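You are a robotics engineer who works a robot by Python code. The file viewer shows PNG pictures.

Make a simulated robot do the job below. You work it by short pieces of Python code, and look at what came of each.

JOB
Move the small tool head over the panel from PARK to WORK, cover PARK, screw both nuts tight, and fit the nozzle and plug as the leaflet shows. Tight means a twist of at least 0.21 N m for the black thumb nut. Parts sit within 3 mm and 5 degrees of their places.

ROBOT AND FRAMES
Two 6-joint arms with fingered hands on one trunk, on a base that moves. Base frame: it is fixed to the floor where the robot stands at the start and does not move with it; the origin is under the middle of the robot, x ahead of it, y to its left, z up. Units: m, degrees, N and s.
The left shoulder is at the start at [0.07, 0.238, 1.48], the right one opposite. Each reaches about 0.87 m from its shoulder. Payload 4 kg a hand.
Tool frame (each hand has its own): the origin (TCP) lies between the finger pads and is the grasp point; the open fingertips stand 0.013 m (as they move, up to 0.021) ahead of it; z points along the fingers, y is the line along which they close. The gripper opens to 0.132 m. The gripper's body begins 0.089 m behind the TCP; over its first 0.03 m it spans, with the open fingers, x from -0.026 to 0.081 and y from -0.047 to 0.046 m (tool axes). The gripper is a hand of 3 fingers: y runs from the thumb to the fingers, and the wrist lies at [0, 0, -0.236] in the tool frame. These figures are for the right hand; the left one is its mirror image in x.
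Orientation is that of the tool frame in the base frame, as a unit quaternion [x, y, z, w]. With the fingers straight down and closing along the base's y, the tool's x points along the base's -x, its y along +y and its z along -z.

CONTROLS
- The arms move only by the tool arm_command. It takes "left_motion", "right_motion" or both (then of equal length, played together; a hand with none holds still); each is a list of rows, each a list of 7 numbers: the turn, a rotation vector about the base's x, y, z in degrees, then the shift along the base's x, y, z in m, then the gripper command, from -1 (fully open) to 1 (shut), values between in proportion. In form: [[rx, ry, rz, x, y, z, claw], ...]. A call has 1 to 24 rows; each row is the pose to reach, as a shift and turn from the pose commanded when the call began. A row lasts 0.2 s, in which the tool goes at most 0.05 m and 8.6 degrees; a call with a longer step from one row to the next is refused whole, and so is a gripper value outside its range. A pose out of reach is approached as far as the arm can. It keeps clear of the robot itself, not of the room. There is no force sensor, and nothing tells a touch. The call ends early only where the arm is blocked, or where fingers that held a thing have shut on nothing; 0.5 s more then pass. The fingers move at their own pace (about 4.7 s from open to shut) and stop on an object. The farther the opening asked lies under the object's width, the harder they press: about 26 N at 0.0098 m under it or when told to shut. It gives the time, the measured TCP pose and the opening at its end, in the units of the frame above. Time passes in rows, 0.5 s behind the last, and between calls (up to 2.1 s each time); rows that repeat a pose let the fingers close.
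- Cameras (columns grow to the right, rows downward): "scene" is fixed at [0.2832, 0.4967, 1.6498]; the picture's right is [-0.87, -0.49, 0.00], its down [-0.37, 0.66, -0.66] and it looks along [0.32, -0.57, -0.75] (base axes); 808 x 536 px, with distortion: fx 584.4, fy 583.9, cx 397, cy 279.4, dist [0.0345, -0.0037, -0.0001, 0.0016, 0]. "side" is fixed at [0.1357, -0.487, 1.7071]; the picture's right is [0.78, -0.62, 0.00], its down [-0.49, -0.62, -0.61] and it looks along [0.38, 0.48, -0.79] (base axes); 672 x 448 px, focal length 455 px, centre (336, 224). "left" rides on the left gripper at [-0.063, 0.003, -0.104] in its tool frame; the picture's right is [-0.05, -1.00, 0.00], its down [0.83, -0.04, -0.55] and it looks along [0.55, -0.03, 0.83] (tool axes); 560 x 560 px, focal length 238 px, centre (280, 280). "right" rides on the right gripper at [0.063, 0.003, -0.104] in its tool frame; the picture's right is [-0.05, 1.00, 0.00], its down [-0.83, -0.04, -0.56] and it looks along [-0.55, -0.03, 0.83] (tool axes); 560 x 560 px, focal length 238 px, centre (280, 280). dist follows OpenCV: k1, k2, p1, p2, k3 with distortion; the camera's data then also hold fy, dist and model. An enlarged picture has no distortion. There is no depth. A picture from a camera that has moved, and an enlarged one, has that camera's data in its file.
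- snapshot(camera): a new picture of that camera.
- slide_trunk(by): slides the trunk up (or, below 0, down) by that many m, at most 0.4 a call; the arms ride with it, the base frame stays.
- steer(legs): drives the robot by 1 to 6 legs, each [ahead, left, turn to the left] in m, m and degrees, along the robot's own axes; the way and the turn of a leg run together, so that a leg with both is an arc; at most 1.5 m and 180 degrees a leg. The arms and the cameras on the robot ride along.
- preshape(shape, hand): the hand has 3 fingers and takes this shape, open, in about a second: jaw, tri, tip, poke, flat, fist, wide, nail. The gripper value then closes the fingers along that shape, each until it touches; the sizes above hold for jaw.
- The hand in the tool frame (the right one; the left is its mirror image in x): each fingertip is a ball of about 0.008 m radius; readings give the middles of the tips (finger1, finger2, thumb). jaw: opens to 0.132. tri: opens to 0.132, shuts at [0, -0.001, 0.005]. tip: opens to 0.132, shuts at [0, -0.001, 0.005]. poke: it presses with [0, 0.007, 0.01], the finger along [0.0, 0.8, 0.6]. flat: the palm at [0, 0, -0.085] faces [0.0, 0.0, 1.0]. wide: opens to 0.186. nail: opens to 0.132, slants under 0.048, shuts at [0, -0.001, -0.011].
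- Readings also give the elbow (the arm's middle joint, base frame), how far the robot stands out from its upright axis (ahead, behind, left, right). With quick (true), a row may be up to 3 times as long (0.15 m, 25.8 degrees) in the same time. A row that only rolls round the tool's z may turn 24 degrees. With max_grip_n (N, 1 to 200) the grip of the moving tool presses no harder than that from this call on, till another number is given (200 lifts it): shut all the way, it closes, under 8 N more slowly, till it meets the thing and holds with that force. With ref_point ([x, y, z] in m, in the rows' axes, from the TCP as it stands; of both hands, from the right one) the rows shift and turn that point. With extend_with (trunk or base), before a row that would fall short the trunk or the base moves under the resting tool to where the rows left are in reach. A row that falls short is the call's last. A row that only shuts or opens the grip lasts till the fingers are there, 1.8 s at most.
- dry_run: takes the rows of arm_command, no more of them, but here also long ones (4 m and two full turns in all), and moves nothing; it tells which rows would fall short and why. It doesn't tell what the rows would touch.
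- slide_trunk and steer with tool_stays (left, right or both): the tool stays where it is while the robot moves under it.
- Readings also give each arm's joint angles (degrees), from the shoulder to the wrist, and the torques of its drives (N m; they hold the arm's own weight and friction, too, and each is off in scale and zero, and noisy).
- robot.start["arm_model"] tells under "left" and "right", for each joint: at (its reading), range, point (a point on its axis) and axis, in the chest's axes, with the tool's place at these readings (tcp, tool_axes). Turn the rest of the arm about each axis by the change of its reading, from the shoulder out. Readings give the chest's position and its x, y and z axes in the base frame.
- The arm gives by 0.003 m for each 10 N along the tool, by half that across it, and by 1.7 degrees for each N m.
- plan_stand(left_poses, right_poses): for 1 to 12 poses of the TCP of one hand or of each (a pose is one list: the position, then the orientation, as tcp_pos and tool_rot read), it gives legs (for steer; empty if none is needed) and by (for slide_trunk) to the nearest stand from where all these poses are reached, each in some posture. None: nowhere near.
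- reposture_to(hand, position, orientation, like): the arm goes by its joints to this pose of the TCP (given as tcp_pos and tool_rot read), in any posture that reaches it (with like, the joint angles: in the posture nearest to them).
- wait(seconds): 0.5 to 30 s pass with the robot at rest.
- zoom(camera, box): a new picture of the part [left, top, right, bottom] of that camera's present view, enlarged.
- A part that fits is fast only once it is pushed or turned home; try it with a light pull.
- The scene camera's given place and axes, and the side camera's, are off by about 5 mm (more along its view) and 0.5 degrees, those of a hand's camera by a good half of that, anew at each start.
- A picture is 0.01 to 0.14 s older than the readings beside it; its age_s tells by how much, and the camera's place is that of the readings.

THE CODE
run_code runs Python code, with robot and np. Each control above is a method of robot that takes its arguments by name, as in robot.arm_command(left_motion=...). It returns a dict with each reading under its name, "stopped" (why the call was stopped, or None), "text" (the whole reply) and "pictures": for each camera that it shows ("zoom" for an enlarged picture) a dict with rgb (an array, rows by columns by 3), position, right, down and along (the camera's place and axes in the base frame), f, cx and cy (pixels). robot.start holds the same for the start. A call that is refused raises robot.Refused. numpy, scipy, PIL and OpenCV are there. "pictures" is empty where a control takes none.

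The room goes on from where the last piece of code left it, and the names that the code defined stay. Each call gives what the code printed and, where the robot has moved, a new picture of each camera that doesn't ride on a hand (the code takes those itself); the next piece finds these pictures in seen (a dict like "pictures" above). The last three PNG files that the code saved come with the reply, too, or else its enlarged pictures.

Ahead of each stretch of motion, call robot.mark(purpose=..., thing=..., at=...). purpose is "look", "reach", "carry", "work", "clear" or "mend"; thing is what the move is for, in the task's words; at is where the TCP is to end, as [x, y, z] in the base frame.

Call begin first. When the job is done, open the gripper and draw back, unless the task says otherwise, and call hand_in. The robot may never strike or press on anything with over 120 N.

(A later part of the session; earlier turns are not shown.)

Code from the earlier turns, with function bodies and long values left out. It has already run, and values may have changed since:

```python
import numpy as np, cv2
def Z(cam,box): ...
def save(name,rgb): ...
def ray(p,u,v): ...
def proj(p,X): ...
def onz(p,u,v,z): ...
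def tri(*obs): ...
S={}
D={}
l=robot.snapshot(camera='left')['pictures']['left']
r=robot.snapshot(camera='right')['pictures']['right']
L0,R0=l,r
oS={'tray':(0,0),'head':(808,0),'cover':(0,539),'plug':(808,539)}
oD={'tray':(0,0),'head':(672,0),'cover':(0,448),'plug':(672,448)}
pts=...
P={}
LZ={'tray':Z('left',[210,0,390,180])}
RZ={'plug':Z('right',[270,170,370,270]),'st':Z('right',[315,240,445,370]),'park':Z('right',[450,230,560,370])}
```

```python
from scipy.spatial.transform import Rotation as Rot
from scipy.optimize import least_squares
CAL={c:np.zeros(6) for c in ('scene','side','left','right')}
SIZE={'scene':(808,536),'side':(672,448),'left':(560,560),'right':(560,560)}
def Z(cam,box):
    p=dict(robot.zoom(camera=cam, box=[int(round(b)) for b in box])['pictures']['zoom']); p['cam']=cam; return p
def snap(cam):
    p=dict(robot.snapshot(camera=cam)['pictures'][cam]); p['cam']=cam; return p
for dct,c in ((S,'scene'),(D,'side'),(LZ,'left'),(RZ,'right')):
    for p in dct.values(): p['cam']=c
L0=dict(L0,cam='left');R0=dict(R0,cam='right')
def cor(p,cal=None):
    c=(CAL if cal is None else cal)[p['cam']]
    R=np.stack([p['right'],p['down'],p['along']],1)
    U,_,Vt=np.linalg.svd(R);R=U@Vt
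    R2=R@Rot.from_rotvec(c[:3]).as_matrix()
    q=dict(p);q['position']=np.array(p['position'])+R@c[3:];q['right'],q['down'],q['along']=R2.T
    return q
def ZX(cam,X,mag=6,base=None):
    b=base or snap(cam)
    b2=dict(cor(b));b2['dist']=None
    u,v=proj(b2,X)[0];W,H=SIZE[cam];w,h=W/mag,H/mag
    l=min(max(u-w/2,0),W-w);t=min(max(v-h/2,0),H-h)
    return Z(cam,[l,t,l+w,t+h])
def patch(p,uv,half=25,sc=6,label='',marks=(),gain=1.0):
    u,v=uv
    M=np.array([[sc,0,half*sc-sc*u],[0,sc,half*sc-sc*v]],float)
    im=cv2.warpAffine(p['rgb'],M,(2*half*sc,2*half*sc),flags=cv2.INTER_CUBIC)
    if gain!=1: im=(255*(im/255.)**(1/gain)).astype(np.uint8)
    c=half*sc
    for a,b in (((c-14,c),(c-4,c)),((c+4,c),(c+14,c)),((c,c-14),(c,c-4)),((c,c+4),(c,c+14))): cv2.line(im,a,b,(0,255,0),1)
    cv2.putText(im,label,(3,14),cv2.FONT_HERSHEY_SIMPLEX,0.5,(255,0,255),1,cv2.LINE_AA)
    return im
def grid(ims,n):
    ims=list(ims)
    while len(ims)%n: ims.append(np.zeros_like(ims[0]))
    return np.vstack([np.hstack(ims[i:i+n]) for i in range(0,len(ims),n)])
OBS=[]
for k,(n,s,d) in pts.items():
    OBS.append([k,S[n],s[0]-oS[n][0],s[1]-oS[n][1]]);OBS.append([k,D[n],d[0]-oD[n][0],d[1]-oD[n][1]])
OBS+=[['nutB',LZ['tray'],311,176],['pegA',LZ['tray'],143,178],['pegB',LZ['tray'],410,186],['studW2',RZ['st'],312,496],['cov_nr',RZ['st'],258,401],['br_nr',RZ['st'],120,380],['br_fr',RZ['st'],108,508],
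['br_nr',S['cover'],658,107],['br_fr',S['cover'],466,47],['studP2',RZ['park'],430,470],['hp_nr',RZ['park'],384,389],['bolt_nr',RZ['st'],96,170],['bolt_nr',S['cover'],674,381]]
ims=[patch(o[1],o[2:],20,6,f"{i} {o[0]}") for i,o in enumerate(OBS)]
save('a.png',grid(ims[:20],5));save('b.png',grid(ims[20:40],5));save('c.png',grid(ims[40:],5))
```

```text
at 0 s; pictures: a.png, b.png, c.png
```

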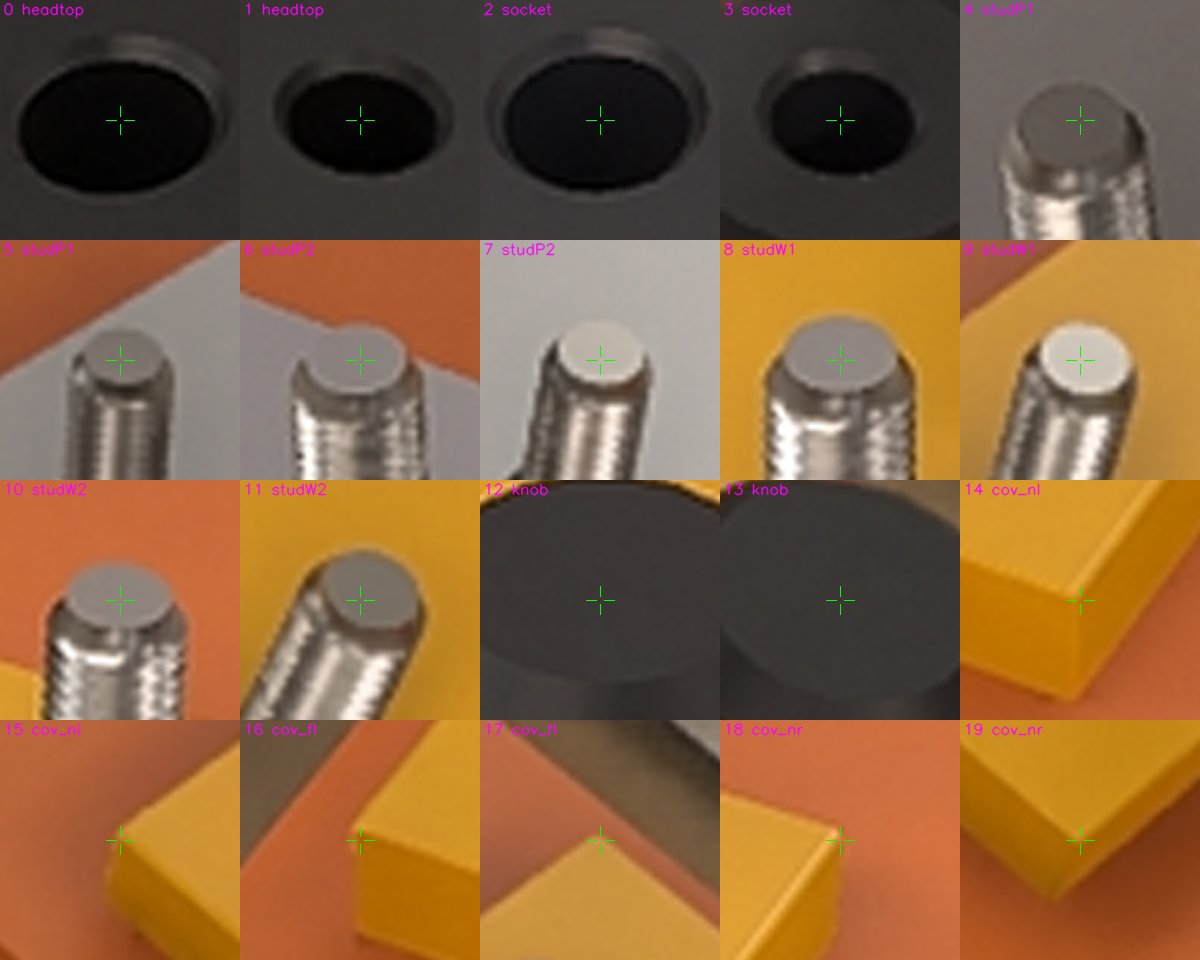

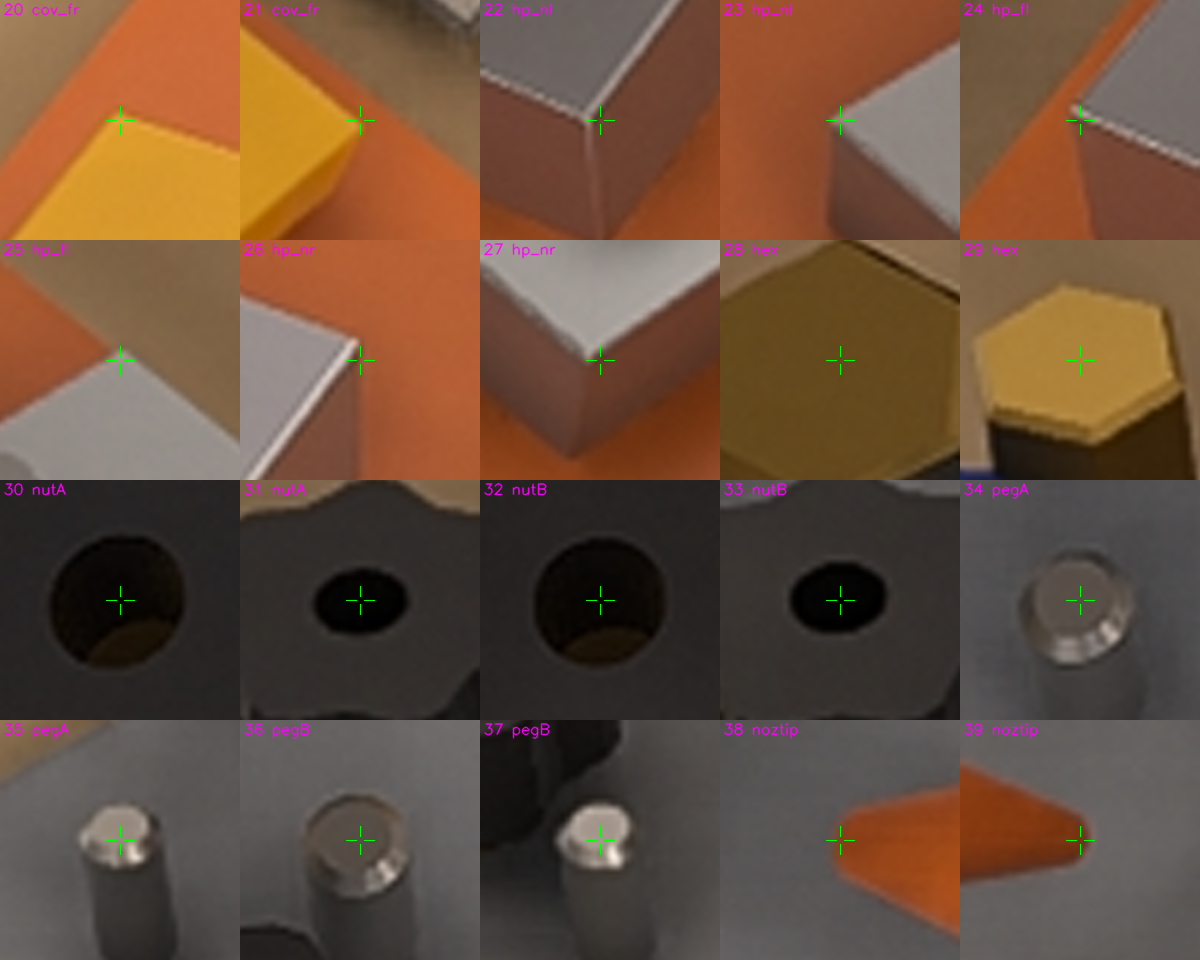

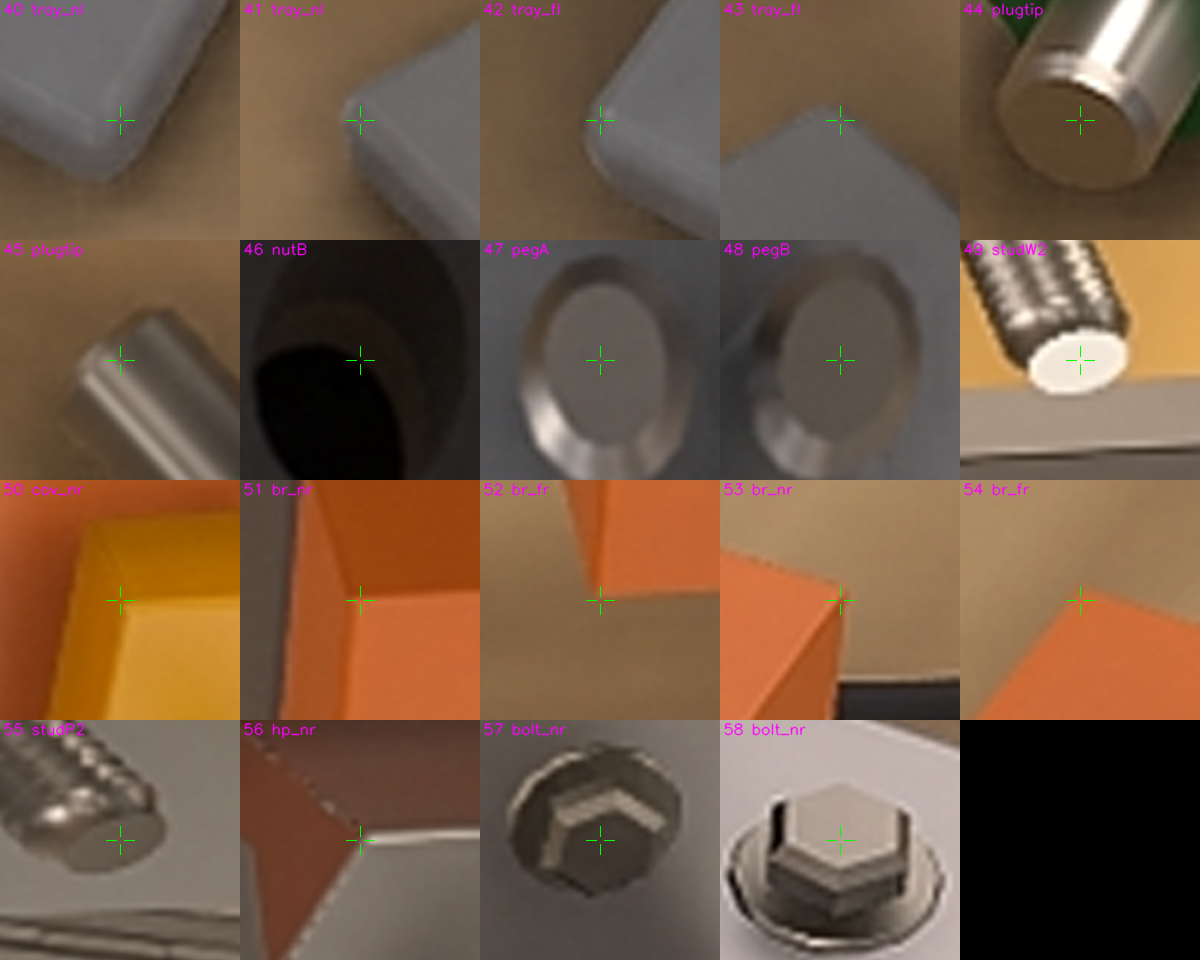

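```python
ref={0:(121,113),1:(362,113),2:(598,109),3:(837,112),4:(1072,127),5:(122,356),6:(357,360),7:(601,352),8:(841,354),9:(1085,358),10:(119,596),11:(370,589),14:(1075,598),15:(116,838),16:(354,828),17:(598,833),18:(841,828),19:(1075,842),20:(116,113),21:(362,122),22:(589,120),23:(833,120),24:(1070,108),25:(122,348),26:(357,339),27:(588,358),30:(118,602),31:(361,601),32:(600,602),33:(838,598),34:(1076,596),35:(121,826),36:(353,838),37:(601,824),47:(604,363),48:(840,358),49:(1078,361),50:(127,600),51:(357,597),52:(598,597),53:(845,588),54:(1083,588),55:(113,842),56:(362,835),57:(610,852),58:(840,826)}
OB=[]
for i,(a,b) in ref.items():
    k,p,u,v=OBS[i]; OB.append([k,p,u+(a%240-120)/6,v+(b%240-120)/6,0.6])
def BA(OB,extra=None,verbose=True):
    names=sorted({o[0] for o in OB}); cams=list(CAL)
    X0={}
    for n in names:
        ob=[(cor(o[1]),o[2],o[3]) for o in OB if o[0]==n]
        X0[n]=tri(*ob)[0] if len(ob)>1 else P[n]
    def un(x):
        return {c:x[6*i:6*i+6] for i,c in enumerate(cams)},{n:x[24+3*i:27+3*i] for i,n in enumerate(names)}
    def f(x):
        cal,X=un(x);r=[]
        for k,p,u,v,s in OB: r+=list((proj(cor(p,cal),X[k])[0]-[u,v])/s)
        for c in cams:
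            k=1 if c in('scene','side') else 0.55
            r+=list(cal[c][:3]/(np.radians(0.4)*k))+list(cal[c][3:]/(np.array([.004,.004,.006])*k))
        for g in (['studP1','studP2','studW1','studW2'],['cov_nl','cov_fl','cov_nr','cov_fr'],['hp_nl','hp_fl','hp_nr'],['pegA','pegB'],['nutA','nutB'],['br_nr','br_fr']):
            z=np.array([X[n][2] for n in g]); r+=list((z-z.mean())/0.00015)
        r+=list((X['headtop'][:2]-(X['hp_fl']+X['hp_nr'])[:2]/2)/0.0002)
        if extra: r+=list(extra(cal,X))
        return np.array(r)
    x0=np.concatenate([CAL[c] for c in cams]+[X0[n] for n in names])
    s=least_squares(f,x0,x_scale=0.001,loss='soft_l1',f_scale=2)
    cal,X=un(s.x)
    C=np.linalg.inv(s.jac.T@s.jac);sd=np.sqrt(np.diag(C))
    if verbose:
        for c in cams: print(c,np.degrees(cal[c][:3]),cal[c][3:])
        rr=f(s.x)
        print('rms',np.sqrt(np.mean(rr[:2*len(OB)]**2)),[(OB[i][0],OB[i][1]['cam'],rr[2*i:2*i+2].round(1)) for i in range(len(OB)) if np.abs(rr[2*i:2*i+2]).max()>2])
        for i,n in enumerate(names): print(n,X[n],sd[24+3*i:27+3*i])
    return cal,X
cal,X=BA(OB); CAL.update(cal); P.update(X)
for k in ['knob','hex','noztip','tray_nl','tray_fl','plugtip']:
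    P[k],e=tri(*[(cor(o[1]),o[2],o[3]) for o in OBS if o[0]==k]); print(k,P[k],e)
for a,b in (('studP1','studP2'),('studW1','studW2'),('studP1','studW1'),('studP2','studW2'),('hp_nl','hp_nr'),('cov_nl','cov_nr'),('cov_fl','cov_fr')):
    d=P[b]-P[a];print(a,b,d,np.linalg.norm(d),np.degrees(np.arctan2(d[0],-d[1])))
```

```text
scene [-0.2384  0.0705  0.0603] [ 0.0005 -0.0003  0.0053]
side [-0.1311 -0.3133 -0.1727] [ 0.0021 -0.0002 -0.011 ]
left [-0.0094 -0.0944  0.0709] [-0.0005  0.0006 -0.0006]
right [0.1424 0.0336 0.056 ] [ 0.0009 -0.0005  0.0021]
rms 0.3148945313997254 []
bolt_nr [ 0.5953 -0.3562  0.8429] [0.0022 0.002  0.0026]
br_fr [ 0.6939 -0.3666  0.9532] [0.0023 0.002  0.0023]
br_nr [ 0.6179 -0.3685  0.9532] [0.0022 0.002  0.0023]
cov_fl [ 0.6802 -0.1489  0.961 ] [0.0021 0.0017 0.0023]
cov_fr [ 0.6845 -0.315   0.961 ] [0.0022 0.0019 0.0023]
cov_nl [ 0.6204 -0.1505  0.9609] [0.002  0.0016 0.0023]
cov_nr [ 0.6246 -0.3165  0.961 ] [0.0021 0.0019 0.0023]
headtop [ 0.6467 -0.0122  1.06  ] [0.0019 0.0017 0.0021]
hp_fl [0.6745 0.0717 0.9653] [0.002  0.0018 0.0023]
hp_nl [0.6148 0.0702 0.9652] [0.0019 0.0017 0.0023]
hp_nr [ 0.6191 -0.096   0.9653] [0.0019 0.0016 0.0023]
nutA [0.5519 0.2815 0.8501] [0.002  0.0022 0.0026]
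nutB [0.5101 0.2278 0.8501] [0.0019 0.002  0.0026]
pegA [0.5088 0.2685 0.8442] [0.0019 0.0021 0.0025]
pegB [0.5108 0.2025 0.8442] [0.0019 0.0019 0.0025]
socket [ 0.5944 -0.0133  0.994 ] [0.0019 0.0016 0.0022]
studP1 [0.645  0.0542 0.9824] [0.002  0.0017 0.0022]
studP2 [ 0.6485 -0.0783  0.9824] [0.002  0.0017 0.0022]
studW1 [ 0.6508 -0.1665  0.9824] [0.002  0.0017 0.0022]
studW2 [ 0.6542 -0.2989  0.9824] [0.0021 0.0018 0.0022]
knob [ 0.6527 -0.2326  0.9919] [0.0002, 0.0002]
hex [0.603  0.2371 0.9701] [0.0, 0.0]
noztip [0.6018 0.238  0.8434] [0.0004, 0.0004]
tray_nl [0.4793 0.2919 0.8258] [0.0002, 0.0002]
tray_fl [0.6476 0.297  0.8251] [0.0001, 0.0001]
plugtip [ 0.4668 -0.3699  0.8277] [0.0001, 0.0001]
studP1 studP2 [ 0.0035 -0.1325  0.    ] 0.13251862075628307 1.5265586811753942
studW1 studW2 [ 0.0034 -0.1324 -0.    ] 0.13243099851653728 1.4866623352139146
studP1 studW1 [ 0.0058 -0.2207 -0.    ] 0.2207681192379051 1.4966128565726398
studP2 studW2 [ 0.0057 -0.2206 -0.    ] 0.22068053404885377 1.472659059018163
hp_nl hp_nr [ 0.0044 -0.1661  0.    ] 0.1661754609441148 1.50662162042134
cov_nl cov_nr [ 0.0043 -0.166   0.0001] 0.16609380162284562 1.481753314956046
cov_fl cov_fr [ 0.0043 -0.1661  0.0001] 0.1661849339839798 1.4771015906512364
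at 0 s; pictures: none, as the robot has not moved
```

```python
def onaxis(p,u,v,xy):
    o,d=ray(cor(p),u,v); t=((np.array(xy[:2])-o[:2])@d[:2])/(d[:2]@d[:2]); X=o+t*d
    return round(X[2],4),round(float(np.linalg.norm(X[:2]-np.array(xy[:2]))),4)
print('bit',onaxis(D['head'],1012-672,384,P['headtop']))
print('head r',onaxis(S['head'],1118-808,110,P['headtop']),onaxis(S['head'],1279-808,105,P['headtop']),onaxis(S['head'],1133-808,240,P['headtop']))
print('knob r',onaxis(S['cover'],360,770-539,P['knob']),onaxis(S['cover'],433,770-539,P['knob']))
print('socket r',onaxis(S['head'],1381-808,300,P['socket']),'hole',onaxis(S['head'],1358-808,290,P['socket']),'head hole',onaxis(S['head'],1213.5-808,96,P['headtop']))
print('stud r',onaxis(S['cover'],314,900-539,P['studW1']),'hole',onaxis(S['cover'],318,934-539,P['studW1']),onaxis(S['cover'],287,934-539,P['studW1']))
s0=snap('scene');d0=snap('side')
for n,a,b in (('leaf TL',(113,206),(437,59)),('leaf TR',(286,69),(592,151)),('leaf BR',(365,225),(507,261))):
    print(n,tri((cor(s0),*a),(cor(d0),*b)))
print('leaf BL',onz(cor(s0),238,349,0.818))
print('table corner',tri((cor(S['plug']),1541-808,722-539),(cor(R0),211,197)))
print('plug back',onz(cor(RZ['plug']),788-560,258,0.8277),'front',onz(cor(RZ['plug']),888-560,252,0.8277),'tip',onz(cor(RZ['plug']),924-560,249,0.8277),'boot',onz(cor(RZ['plug']),756-560,259,0.8277))
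print('gland',tri((cor(S['cover']),162,599-539),(cor(R0),298,367)))
zs=[ZX('scene',P['nutB']),ZX('scene',P['hex']-[0.02,0,0.05])]
save('a.png',np.hstack([(255*(z['rgb']/255.)**0.6).astype(np.uint8) for z in zs]))
zl=[Z('side',[520,130,632,205]),Z('scene',[180,225,315,315])]
save('b.png',grid([patch(zl[0],(290,195),80,4,gain=1.6),patch(zl[1],(300,215),80,4,gain=1.3),patch(D['tray'],(260,270),80,4,gain=2),patch(D['tray'],(385,90),80,4,gain=1.5)],2))
```

```text
bit (np.float64(0.8642), 0.0)
head r (np.float64(1.0568), 0.0259) (np.float64(1.0536), 0.0262) (np.float64(0.9957), 0.0259)
knob r (np.float64(0.9791), 0.0114) (np.float64(0.9799), 0.0126)
socket r (np.float64(0.9879), 0.0128) hole (np.float64(0.993), 0.0051) head hole (np.float64(1.0588), 0.0052)
stud r (np.float64(0.9748), 0.0038) hole (np.float64(0.9604), 0.0052) (np.float64(0.9603), 0.0048)
leaf TL (array([0.9429, 0.1445, 1.0813]), [0.0002, 0.0002])
leaf TR (array([ 0.9498, -0.2771,  1.0832]), [0.0005, 0.0005])
leaf BR (array([ 0.8063, -0.2699,  0.7838]), [0.0214, 0.0214])
leaf BL [0.7927 0.1369 0.818 ]
table corner (array([ 0.4327, -0.5828,  0.8157]), [0.0043, 0.0043])
plug back [ 0.4673 -0.4105  0.8277] front [ 0.4671 -0.3792  0.8277] tip [ 0.4668 -0.368   0.8277] boot [ 0.4671 -0.4206  0.8277]
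gland (array([ 0.8699, -0.4381,  0.8387]), [0.0012, 0.0012])
at 0 s; pictures: a.png, b.png
```

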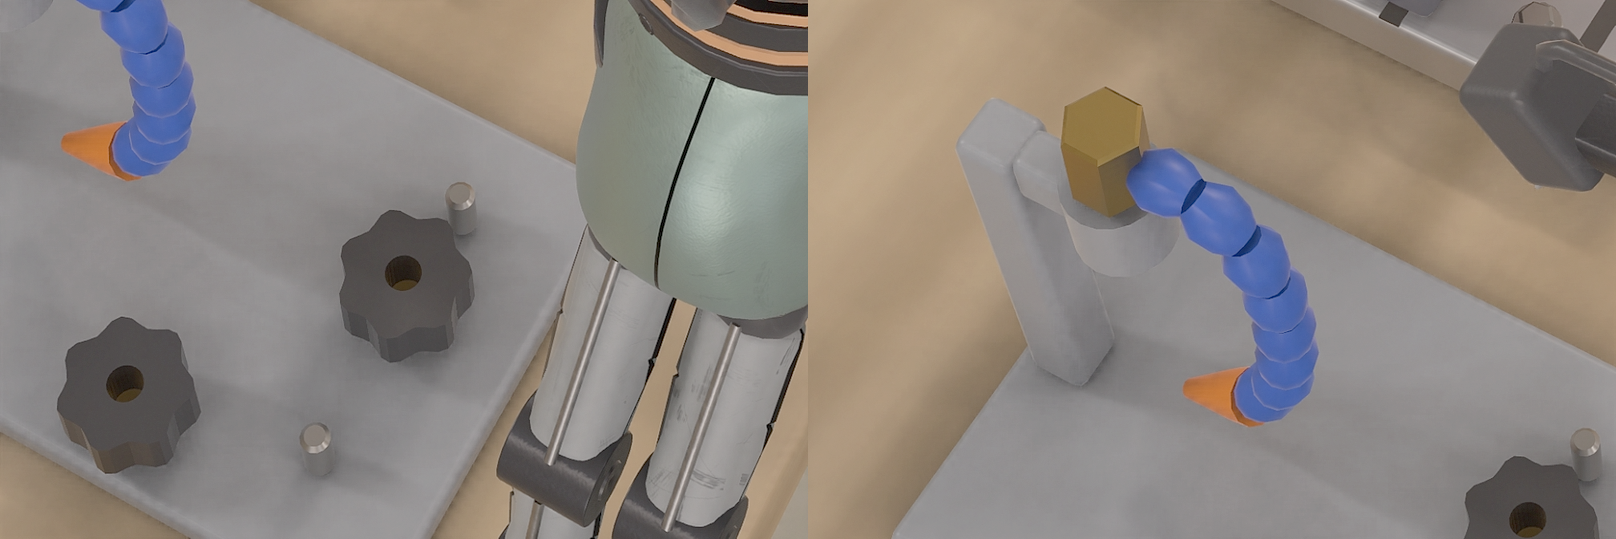

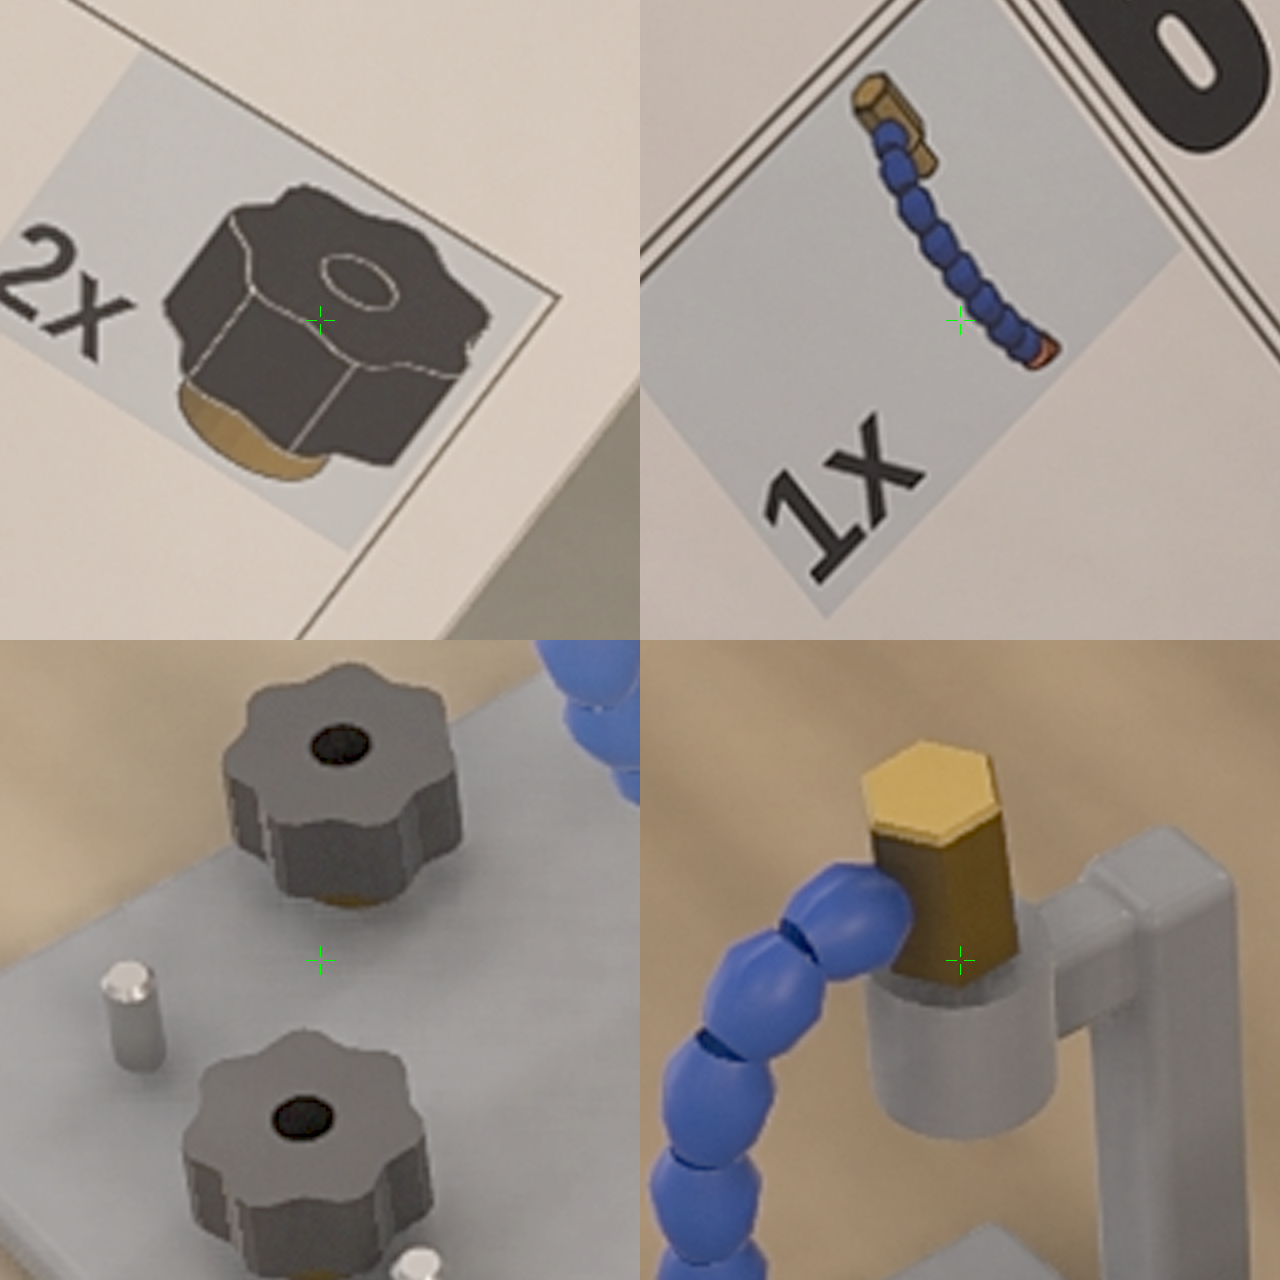

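```python
AM=robot.start['arm_model']
def fk(h,q):
    m=AM[h];R=np.eye(3);t=np.zeros(3);pts_=[];ax=[]
    for i in range(7):
        p=np.array(m['point'][i]);a=np.array(m['axis'][i]);pts_.append(R@p+t);ax.append(R@a)
        Ri=Rot.from_rotvec(a*np.radians(q[i]-m['at'][i])).as_matrix()
        t=t+R@(p-Ri@p);R=R@Ri
    return R@np.array(m['tcp'])+t,R@np.array(m['tool_axes']).T,np.array(pts_),np.array(ax)
def Rz(a): return Rot.from_euler('z',a,degrees=True).as_matrix()
def Rx(a): return Rot.from_euler('x',a,degrees=True).as_matrix()
def Ry(a): return Rot.from_euler('y',a,degrees=True).as_matrix()
DOWN=np.diag([-1.,1,-1])
def ik(h,pos,R,st,q0=None):
    B=Rz(st[2]);c=np.array([st[0],st[1],st[3]])
    p=B.T@(np.array(pos)-c);Rt=B.T@R;best=None
    rg=np.array(AM[h]['range'])
    for s in ([q0] if q0 is not None else [[30,5,0,70,0,-90,0],[20,0,0,70,90,-60,0],[20,0,0,70,-90,-60,0]]):
        q=np.array(s,float)
        for it in range(40):
            x,Rc,pp,ax=fk(h,q);e=np.r_[p-x,0.3*Rot.from_matrix(Rt@Rc.T).as_rotvec()]
            if np.linalg.norm(e)<1e-4: break
            J=np.vstack([np.cross(ax,x-pp).T,0.3*ax.T]);dq=np.degrees(J.T@np.linalg.solve(J@J.T+1e-5*np.eye(6),e));q+=dq*min(1,30/np.abs(dq).max())
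        else: continue
        q=(q+180)%360-180
        mg=np.delete(np.minimum(q-rg[:,0],rg[:,1]-q),2).min()
        if best is None or mg>best[0]: best=(mg,q,(B@pp.T).T+c)
    return best
def Rh(al,pitch=0):  # right hand, fingers level toward azimuth al, camera up
    z=np.array([np.cos(np.radians(al))*np.cos(np.radians(pitch)),np.sin(np.radians(al))*np.cos(np.radians(pitch)),-np.sin(np.radians(pitch))])
    y=np.array([np.sin(np.radians(al)),-np.cos(np.radians(al)),0]);return np.stack([np.cross(y,z),y,z],1)
tasks=[('left','cover',[.653,-.233,.98],Rz(90)@DOWN),('left','coverP',[.647,-.012,1.03],Rz(90)@DOWN),('left','W2',[.654,-.299,.987],Rz(90)@DOWN),('left','W2up',[.62,-.299,1.03],Rz(90)@DOWN),('left','nutA',[.552,.281,.846],DOWN),('left','nutB',[.51,.228,.846],DOWN),('left','noz',[.603,.237,.99],DOWN),('left','nozW',[.59,-.234,1.04],DOWN),
('right','head',[.653,-.233,1.04],Rh(75,15)),('right','headup',[.653,-.233,1.175],Rh(75,15)),('right','plug',[.467,-.395,.83],Rz(90)@DOWN),('right','plugin',[.653,-.233,1.1],Rh(75))]
for st in [(0.12,-0.35,0,1.40),(0.12,-0.35,0,1.33),(0.12,-0.26,-10,1.38),(0.12,-0.17,-20,1.38),(0.14,-0.08,-30,1.38)]:
    print(st)
    for h,n,p_,R_ in tasks:
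        b=ik(h,p_,R_,st);print('  ',n,None if b is None else (round(b[0]),b[1].round()))
for z in (1.04,1.18):
    for al in (60,75,85):
        b=ik('right',[.647,-.012,z],Rh(al,15),(0,0,0,1.48));print(z,al,None if b is None else (round(b[0]),b[1].round()))
```

```text
(0.12, -0.35, 0, 1.4)
   cover (-6, array([  26.,  -18.,    0.,   83.,  -18., -109., -178.]))
   coverP (-8, array([  27.,   17.,    0.,   91.,   17., -118., -180.]))
   W2 (-4, array([  27.,  -27.,    0.,   78.,  -25., -106., -174.]))
   W2up (-10, array([  23.,  -33.,    0.,   91.,  -33., -113.,  180.]))
   nutA (35, array([ 25.,  42.,   0.,  37.,  39., -73.,  56.]))
   nutB (39, array([  3.,  46.,   0.,  66.,  47., -76.,  73.]))
   noz (18, array([ 25.,  46.,   0.,  65.,  41., -97.,  72.]))
   nozW (-6, array([  18.,  -27.,    0.,  104.,  -30., -121.,   83.]))
   head (4, array([ 12., -19.,   0.,  81.,  54., -74.,   8.]))
   headup (-3, array([ 16., -26.,   0.,  99.,  44., -87.,  26.]))
   plug (-13, array([-13., -36.,   0.,  94., -35., -81., 177.]))
   plugin (4, array([ 11., -19.,   0.,  82.,  71., -73.,   4.]))
(0.12, -0.35, 0, 1.33)
   cover (-8, array([  30.,  -20.,    0.,   89.,  -20., -120., -180.]))
   coverP (-13, array([  34.,   18.,    0.,   95.,   19., -128., -178.]))
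   W2 (-6, array([  32.,  -29.,    0.,   84.,  -28., -116., -177.]))
   W2up (-12, array([  29.,  -35.,    0.,   94.,  -37., -123.,  177.]))
   nutA (31, array([ 17.,  49.,   0.,  56.,  46., -84.,  65.]))
   nutB (34, array([ -3.,  56.,   0.,  79.,  56., -81.,  81.]))
   noz (10, array([  28.,   51.,    0.,   71.,   45., -105.,   75.]))
   nozW (-15, array([  25.,  -29.,    0.,  108.,  -35., -130.,   79.]))
   head (0, array([ 13., -23.,   0.,  92.,  49., -80.,  18.]))
   headup (-6, array([ 21., -29.,   0., 104.,  41., -93.,  34.]))
   plug (-24, array([-16., -47.,   0., 106., -45., -85., 168.]))
   plugin (1, array([ 12., -22.,   0.,  93.,  64., -77.,  15.]))
(0.12, -0.26, -10, 1.38)
   cover (2, array([  24.,  -20.,    0.,   89.,  -20., -113., -170.]))
   coverP (-9, array([  20.,   21.,    0.,  105.,   24., -124., -164.]))
   W2 (-4, array([  28.,  -27.,    0.,   80.,  -25., -110., -165.]))
   W2up (-11, array([  24.,  -34.,    0.,   92.,  -35., -116., -171.]))
   nutA (46, array([-14.,  58.,   0.,  75.,  62., -69.,  86.]))
   nutB (37, array([-29.,  64.,   0.,  91.,  63., -62., 101.]))
   noz (36, array([-12.,  75.,   0.,  91.,  75., -79., 101.]))
   nozW (-8, array([  18.,  -31.,    0.,  107.,  -36., -122.,   90.]))
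   head (5, array([ 17., -18.,   0.,  78.,  57., -83.,   8.]))
   headup (0, array([ 22., -23.,   0.,  95.,  51., -94.,  26.]))
   plug (-9, array([-10., -32.,   0.,  98., -32., -87., 166.]))
   plugin (6, array([ 17., -17.,   0.,  79.,  73., -82.,   6.]))
(0.12, -0.17, -20, 1.38)
   cover (2, array([  25.,  -19.,    0.,   89.,  -19., -113., -160.]))
   coverP (-11, array([  15.,   24.,    0.,  113.,   28., -126., -149.]))
   W2 (-2, array([  31.,  -25.,    0.,   77.,  -23., -109., -154.]))
   W2up (-9, array([  27.,  -32.,    0.,   88.,  -31., -116., -159.]))
   nutA (16, array([-50.,  81.,   0.,  93.,  78., -40., 114.]))
   nutB None
   noz None
   nozW (-9, array([  19.,  -32.,    0.,  106.,  -36., -122.,  100.]))
   head (7, array([ 26., -16.,   0.,  66.,  61., -89.,   3.]))
   headup (3, array([ 30., -20.,   0.,  84.,  58., -98.,  23.]))
   plug (-2, array([ -2., -25.,   0.,  93., -25., -91., 159.]))
   plugin (8, array([ 26., -15.,   0.,  66.,  76., -89.,   3.]))
(0.14, -0.08, -30, 1.38)
   cover (2, array([  24.,  -19.,    0.,   89.,  -19., -113., -150.]))
   coverP (-12, array([   9.,   24.,    0.,  121.,   30., -127., -135.]))
   W2 (-1, array([  32.,  -24.,    0.,   75.,  -21., -109., -144.]))
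   W2up (-7, array([  29.,  -30.,    0.,   85.,  -29., -116., -147.]))
   nutA None
   nutB None
   noz None
   nozW (-10, array([  19.,  -33.,    0.,  104.,  -37., -121.,  111.]))
   head (8, array([ 35., -15.,   0.,  51.,  63., -95.,  -4.]))
   headup (5, array([  37.,  -18.,    0.,   72.,   63., -103.,   17.]))
   plug (3, array([  5., -20.,   0.,  87., -20., -92., 151.]))
   plugin (9, array([ 36., -14.,   0.,  51.,  78., -96.,  -3.]))
1.04 60 (20, array([ 26.,  -3.,   0.,  50.,  78., -56.,  -7.]))
1.04 75 None
1.04 85 None
1.18 60 (19, array([ 23.,  -4.,   0.,  81.,  63., -65.,  23.]))
1.18 75 (23, array([ 34.,  -0.,   0.,  63.,  72., -77.,  11.]))
1.18 85 (23, array([ 44.,   0.,   0.,  46.,  75., -85.,   1.]))
at 0 s; pictures: none, as the robot has not moved
```

```python
from scipy.optimize import minimize
N=Rz(-90)@DOWN
tasks=[('left','cover',[.653,-.233,1.025],N),('left','coverP',[.647,-.012,1.025],N),('left','W2',[.654,-.299,.987],N),('left','W2up',[.654,-.299,1.015],N),('left','nutA',[.552,.281,.846],N),('left','nutB',[.51,.228,.846],N),('left','noz',[.603,.237,.99],DOWN),('left','nozW',[.60,-.234,1.035],DOWN),
('right','head',[.653,-.233,1.04],Rh(65,10)),('right','headup',[.653,-.233,1.175],Rh(65,10)),('right','plug',[.467,-.395,.83],Rz(-90)@DOWN),('right','plugin',[.653,-.233,1.1],Rh(75))]
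def score(st,T,pr=False):
    m=[]
    for h,n,p_,R_ in T:
        b=ik(h,p_,R_,st,[20,0,0,70,0 if h=='left' or n=='plug' else 60,-90,0]);m.append(-40 if b is None else min(b[0],(b[1][3]-15)/3))
        if pr: print('  ',n,None if b is None else (round(b[0]),b[1].round()))
    return min(m)
for name,T in (('all',tasks),('noplug',[t for t in tasks if t[1]!='plug']),('left',tasks[:8])):
  for th in (0,-10,-20):
    s=minimize(lambda x:-score((x[0],x[1],th,min(x[2],1.49)),T),[0.12,-0.35-0.009*th,1.42],method='Nelder-Mead',options=dict(maxfev=70,initial_simplex=np.array([0.12,-0.35-0.009*th,1.40])+np.vstack([np.zeros(3),0.03*np.eye(3)])))
    print(name,th,s.x,round(-s.fun,1))
```

```text
all 0 [ 0.0889 -0.3226  1.4269] -3.5
all -10 [ 0.0519 -0.2456  1.4685] 3.4
all -20 [ 0.12 -0.17  1.4 ] -40.0
noplug 0 [ 0.0431 -0.3121  1.3792] -1.4
noplug -10 [ 0.0537 -0.2575  1.4671] 4.1
noplug -20 [ 0.12 -0.17  1.4 ] -40.0
left 0 [ 0.0223 -0.2831  1.3807] -1.6
left -10 [ 0.0276 -0.2542  1.4362] 5.1
left -20 [ 0.12 -0.17  1.4 ] -40.0
at 0 s; pictures: none, as the robot has not moved
```

```python
for th in (-13,-16):
    x0=np.array([0.05,-0.25-0.009*(th+10),1.46])
    s=minimize(lambda x:-score((x[0],x[1],th,min(x[2],1.49)),tasks),x0,method='Nelder-Mead',options=dict(maxfev=70,initial_simplex=x0+np.vstack([np.zeros(3),0.02*np.eye(3)])))
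    print(th,s.x,round(-s.fun,1)); score((s.x[0],s.x[1],th,min(s.x[2],1.49)),tasks,True)
def pose(p,R): return [float(v) for v in list(p)+list(Rot.from_matrix(R).as_quat())]
print(robot.plan_stand(left_poses=[pose(t[2],t[3]) for t in tasks if t[0]=='left'],right_poses=[pose(t[2],t[3]) for t in tasks if t[0]=='right'])['text'])
for z in (1.04,1.18):
    for al in (50,55,60,65):
        b=ik('right',[.647,-.012,z],Rh(al,10),(0,0,0,1.48));print(z,al,None if b is None else (round(b[0]),b[1].round()))
```

```text
-13 [ 0.0601 -0.2217  1.4632] 3.3
   cover (9, array([  34.,  -14.,    0.,   67.,  -12., -102.,   19.]))
   coverP (7, array([  23.,   15.,    0.,   85.,   14., -108.,   12.]))
   W2 (4, array([ 41., -19.,   0.,  46., -14., -89.,  26.]))
   W2up (3, array([ 41., -20.,   0.,  52., -15., -95.,  25.]))
   nutA (47, array([  7.,  41.,   0.,  49.,  45., -67., -15.]))
   nutB (47, array([ -7.,  41.,   0.,  70.,  45., -68.,  -1.]))
   noz (28, array([  7.,  50.,   0.,  75.,  49., -87.,  91.]))
   nozW (4, array([  24.,  -19.,    0.,   83.,  -19., -108.,  105.]))
   head (10, array([ 29., -13.,   0.,  42.,  75., -66., -15.]))
   headup (5, array([ 24., -18.,   0.,  75.,  61., -75.,  12.]))
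   plug (3, array([  8., -20.,   0.,  67., -20., -76.,  -5.]))
   plugin (12, array([ 41., -11.,   0.,  25.,  86., -78., -23.]))
-16 [ 0.0671 -0.1984  1.4547] 3.2
   cover (9, array([  33.,  -14.,    0.,   71.,  -12., -105.,   21.]))
   coverP (4, array([  20.,   17.,    0.,   91.,   17., -111.,   16.]))
   W2 (4, array([ 39., -19.,   0.,  51., -14., -92.,  28.]))
   W2up (3, array([ 39., -20.,   0.,  56., -15., -97.,  27.]))
   nutA (49, array([ -4.,  45.,   0.,  60.,  50., -66.,  -6.]))
   nutB (49, array([-16.,  45.,   0.,  78.,  48., -66.,   7.]))
   noz (32, array([ -3.,  57.,   0.,  83.,  58., -83., 100.]))
   nozW (3, array([  24.,  -20.,    0.,   86.,  -19., -110.,  107.]))
   head (9, array([ 30., -14.,   0.,  42.,  73., -69., -14.]))
   headup (5, array([ 25., -18.,   0.,  74.,  61., -78.,  12.]))
   plug (3, array([  8., -20.,   0.,  68., -20., -78.,  -9.]))
   plugin (11, array([ 42., -12.,   0.,  25.,  85., -80., -22.]))
legs: None
by: None
1.04 50 (18, array([ 19.,  -5.,   0.,  56.,  85., -46., -10.]))
1.04 55 (19, array([ 23.,  -4.,   0.,  51.,  87., -52., -13.]))
1.04 60 (21, array([ 27.,  -2.,   0.,  44.,  88., -57., -16.]))
1.04 65 (22, array([ 33.,  -1.,   0.,  34.,  89., -62., -20.]))
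1.18 50 (16, array([ 16.,  -7.,   0.,  86.,  61., -54.,  23.]))
1.18 55 (18, array([ 19.,  -5.,   0.,  83.,  66., -58.,  20.]))
1.18 60 (20, array([ 22.,  -3.,   0.,  78.,  70., -62.,  17.]))
1.18 65 (21, array([ 25.,  -2.,   0.,  73.,  74., -67.,  14.]))
at 0 s; pictures: scene, side
```

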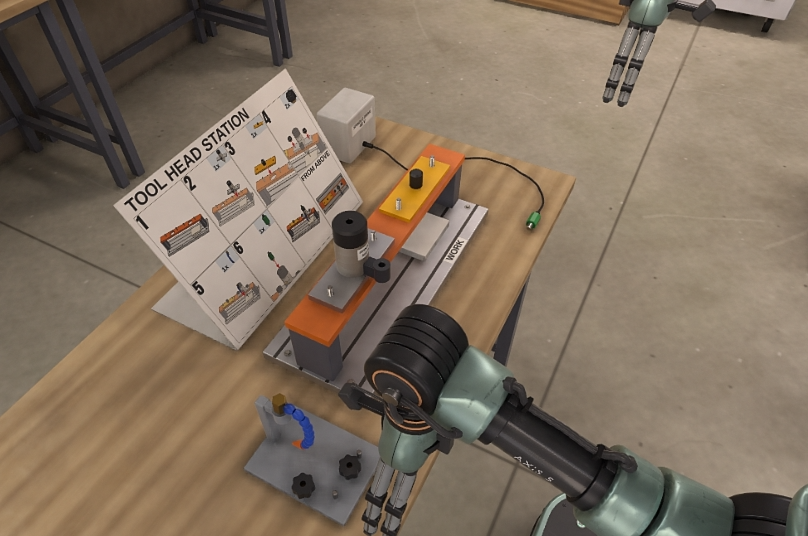

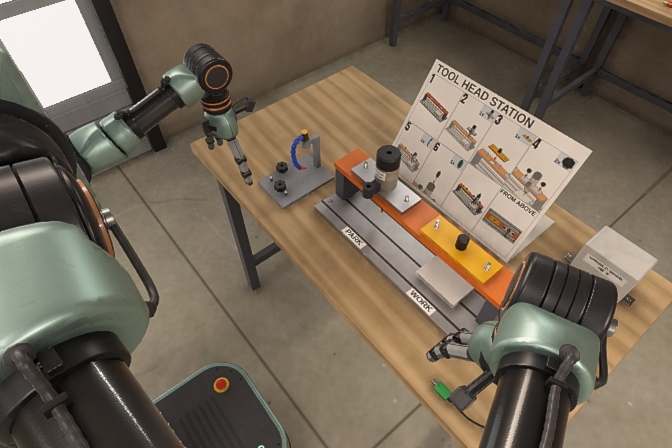

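```python
from scipy.spatial.transform import Slerp
ST=dict(robot.start)
def upd(r):
    for k,v in r.items():
        if k not in('pictures',): ST[k]=v
    return r
def tcp(h): return np.array(ST[h+'_tcp_pos'],float),Rot.from_quat(ST[h+'_tool_rot']).as_matrix()
def stand():
    x,y,t=ST['robot x, y, heading'];c=ST['chest position'];return (c[0],c[1],t,c[2])
G={'left':-1.0,'right':-1.0}
def gw(w): return float(np.clip(1-2*w/0.132,-1,1))
def curve(pts,rad=0.03,n=400):
    pts=[np.array(p,float) for p in pts];out=[pts[0]]
    rads=rad if hasattr(rad,'__len__') else [rad]*(len(pts)-2)
    for a,b,c,r in zip(pts,pts[1:],pts[2:],rads):
        la,lc=np.linalg.norm(a-b),np.linalg.norm(c-b)
        A=b+(a-b)*min(r/la,.5);C=b+(c-b)*min(r/lc,.5)
        out+=[(1-t)**2*A+2*t*(1-t)*b+t*t*C for t in np.linspace(0,1,20)]
    out=np.array(out+[pts[-1]]);s=np.r_[0,np.cumsum(np.linalg.norm(np.diff(out,axis=0),axis=1)+1e-9)]
    u=np.linspace(0,s[-1],n);return np.stack([np.interp(u,s,out[:,i]) for i in range(3)],1)
def plan(h,wps,R1=None,g=None,rad=0.03,rspan=(0,1),gspan=(0,0.5),v=0.04,w=7.5,n=None,start=None):
    p0,R0_=start or tcp(h);Pp=curve([p0]+list(wps),rad);u=np.linspace(0,1,len(Pp))
    rv=np.zeros(3) if R1 is None else np.degrees(Rot.from_matrix(R1@R0_.T).as_rotvec())
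    fr=np.clip((u-rspan[0])/(rspan[1]-rspan[0]),0,1);fg=np.clip((u-gspan[0])/(gspan[1]-gspan[0]),0,1)
    g=G[h] if g is None else g
    c=np.r_[0,np.cumsum(np.maximum(np.linalg.norm(np.diff(Pp,axis=0),axis=1)/v,np.diff(fr)*np.linalg.norm(rv)/w)+1e-9)]
    n=n or int(np.ceil(c[-1]+1.0))
    wt=np.ones(n)
    if n>2: wt[0]=wt[-1]=0.5
    t=np.cumsum(wt)/wt.sum()*c[-1]
    A=np.column_stack([fr[:,None]*rv,Pp-p0,G[h]+(g-G[h])*fg])
    return np.stack([np.interp(t,c,A[:,i]) for i in range(7)],1)
def check(h,rows):
    p0,R0_=tcp(h);q=ST[h+'_joint angles'];o=[]
    for r in rows:
        b=ik(h,p0+r[3:6],Rot.from_rotvec(np.radians(r[:3])).as_matrix()@R0_,stand(),q)
        if b is None: o.append(None);continue
        q=b[1];o.append(round(b[0]))
    print(h,len(rows),'margins',o,np.round(q))
def show(h):
    p,R=tcp(h);print(h,p,'z',R[:,2],'y',R[:,1],'w',ST[h+'_gripper_width'],'q',ST[h+'_joint angles'],'tau',ST[h+'_joint torques'],'tips',ST[h+'_fingertips'])
def go(left=None,right=None,quiet=False,**kw):
    a={}
    for h,rows in (('left',left),('right',right)):
        if rows is not None: a[h+'_motion']=[[round(float(x),5) for x in r] for r in rows]
    r=upd(robot.arm_command(**a,**kw))
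    for h,rows in (('left',left),('right',right)):
        if rows is not None:
            G[h]=float(rows[-1][6])
            if not quiet: show(h)
    if r['stopped']: print('STOPPED',r['stopped'])
    return r
RH=Rh(65,10);Hg=np.array([P['headtop'][0],P['headtop'][1],1.037])
pre=Hg-0.06*RH[:,2]
rows=plan('right',[Hg-0.15*RH[:,2]+[0,0,0.01],pre],RH,gw(0.085),rad=0.06,rspan=(0,0.85))
check('right',rows);print(robot.dry_run(right_motion=rows.tolist())['text'])
print(rows[:,3:6]+tcp('right')[0])
```

```text
right 21 margins [19, 10, 4, 2, 0, 0, 1, 3, 5, 8, 11, 14, 18, 22, 27, 32, 37, 36, 33, 29, 27] [ 24.   4.   0.  50.  89. -66. -13.]
every row is in reach
right fingertips at the last pose, as now bent (base frame): [[0.691, -0.089, 1.059], [0.689, -0.093, 1.035], [0.554, -0.029, 1.047]]
[[ 0.3941 -0.4523  1.1359]
 [ 0.4055 -0.434   1.1321]
 [ 0.4169 -0.4156  1.1284]
 [ 0.4283 -0.3973  1.1246]
 [ 0.4397 -0.3789  1.1208]
 [ 0.4511 -0.3606  1.1171]
 [ 0.4625 -0.3422  1.1133]
 [ 0.4739 -0.3238  1.1095]
 [ 0.4853 -0.3055  1.1058]
 [ 0.4967 -0.2871  1.102 ]
 [ 0.5081 -0.2688  1.0982]
 [ 0.5195 -0.2504  1.0945]
 [ 0.5309 -0.2321  1.0907]
 [ 0.5423 -0.2137  1.0869]
 [ 0.5537 -0.1954  1.0832]
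 [ 0.5649 -0.1769  1.0792]
 [ 0.5757 -0.1584  1.0749]
 [ 0.586  -0.1396  1.0701]
 [ 0.5982 -0.116   1.0634]
 [ 0.6139 -0.0825  1.0528]
 [ 0.6217 -0.0657  1.0474]]
at 0 s; pictures: scene, side
```

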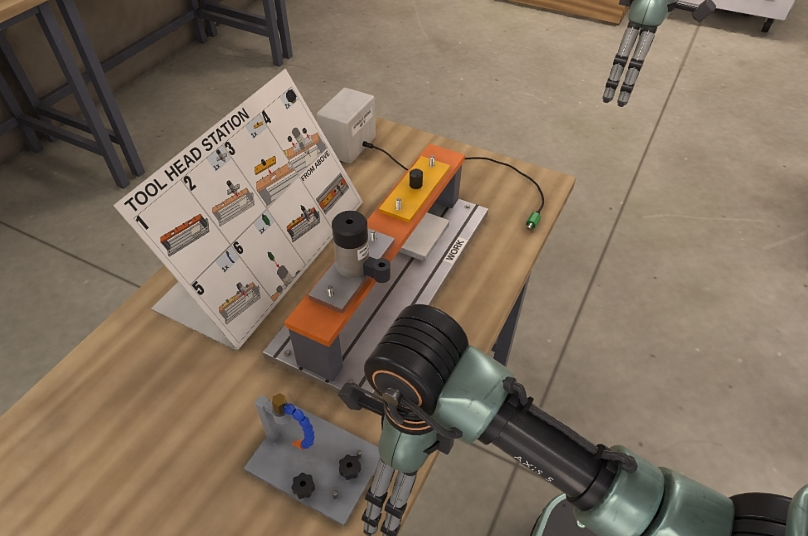

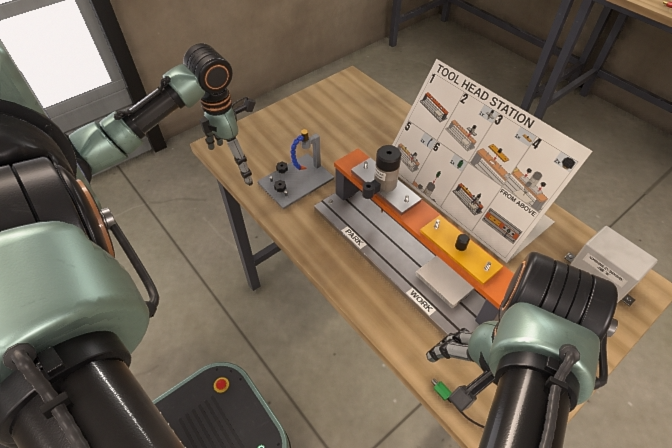

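```python
rows=plan('right',[Hg-0.15*RH[:,2]+[0,0,0.01],pre],RH,gw(0.085),rad=0.06,rspan=(0.08,0.88))
check('right',rows);t=robot.dry_run(right_motion=rows.tolist())['text'];assert 'every row' in t
robot.mark(purpose='reach',thing='tool head',at=Hg.tolist())
r=go(right=rows);print(r['text']);print(pre,RH[:,2])
R1=snap('right');save('a.png',cv2.resize(R1['rgb'],None,fx=2,fy=2,interpolation=cv2.INTER_CUBIC))
for k in ['headtop','socket','studP2','hp_nr','hp_nl','studP1']: print(k,2*proj(cor(R1),P[k]))
```

```text
right 21 margins [16, 6, 1, -1, -2, -2, -1, 1, 3, 6, 9, 12, 16, 21, 25, 30, 35, 36, 33, 29, 27] [ 24.   4.   0.  50.  89. -66. -13.]
right [ 0.4445 -0.3646  1.1177] z [-0.1141  0.2957 -0.9484] y [0.3438 0.9074 0.2416] w 0.1035 q [15.9, 39.4, 0.0, 97.3, 60.6, -115.2, -58.0] tau [6.53, 7.99, 0.12, 5.08, 0.3, -0.18, 0.17] tips [[0.0124, 0.0604, 0.0047], [-0.0116, 0.061, 0.0053], [-0.0007, -0.0613, 0.0038]]
clock: 2.5
left_tcp_pos: [0.4068, 0.2448, 0.9868]
left_tool_rot: [0.0, 1.0, 0.001, -0.001]
left_gripper_width: 0.1319
left_shape: jaw
left_fingertips: [[-0.0123, 0.0741, 0.0052], [0.0125, 0.0746, 0.0051], [-0.0004, -0.0757, 0.004]]
left_joint angles: [-0.8, 1.8, 0.0, 108.1, 1.8, -107.3, 90.6]
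left_joint torques: [9.84, 0.3, -0.01, 6.54, 0.01, 0.02, -0.02]
left_elbow: [0.0961, 0.2491, 1.16]
right_tcp_pos: [0.4445, -0.3646, 1.1177]
right_tool_rot: [0.165, 0.973, 0.138, -0.082]
right_gripper_width: 0.1035
right_shape: jaw
right_fingertips: [[0.0124, 0.0604, 0.0047], [-0.0116, 0.061, 0.0053], [-0.0007, -0.0613, 0.0038]]
right_joint angles: [15.9, 39.4, 0.0, 97.3, 60.6, -115.2, -58.0]
right_joint torques: [6.53, 7.99, 0.12, 5.08, 0.3, -0.18, 0.17]
right_elbow: [0.1671, -0.4463, 1.2502]
right hand out of reach, approached as far as the arm can: row 6 (row 6: joint 5 at its end (1 is at the shoulder); short by 0.023 m and 7.0 degrees)
right joints allow a turn about the tool's z of: [230.0, -110.0]
trunk travel left (down, up): [-0.925, 0.015]
robot x, y, heading: [-0.0019, -0.0034, -0.2]
stands out: [0.519, 0.235, 0.329, 0.513]
chest position: [0.0022, -0.0017, 1.4794]
chest axes: [[1.0, 0.0, -0.0018], [0.0, 1.0, 0.0007], [0.0018, -0.0007, 1.0]]
[ 0.6217 -0.0657  1.0474] [ 0.4162  0.8925 -0.1736]
headtop [[1211.1068  528.7245]]
socket [[1076.0626  433.6217]]
studP2 [[977.6968 541.1711]]
hp_nr [[931.8864 510.8649]]
hp_nl [[1120.2825  406.093 ]]
studP1 [[1128.8718  456.0823]]
at 2 s; pictures: scene, side, a.png
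```

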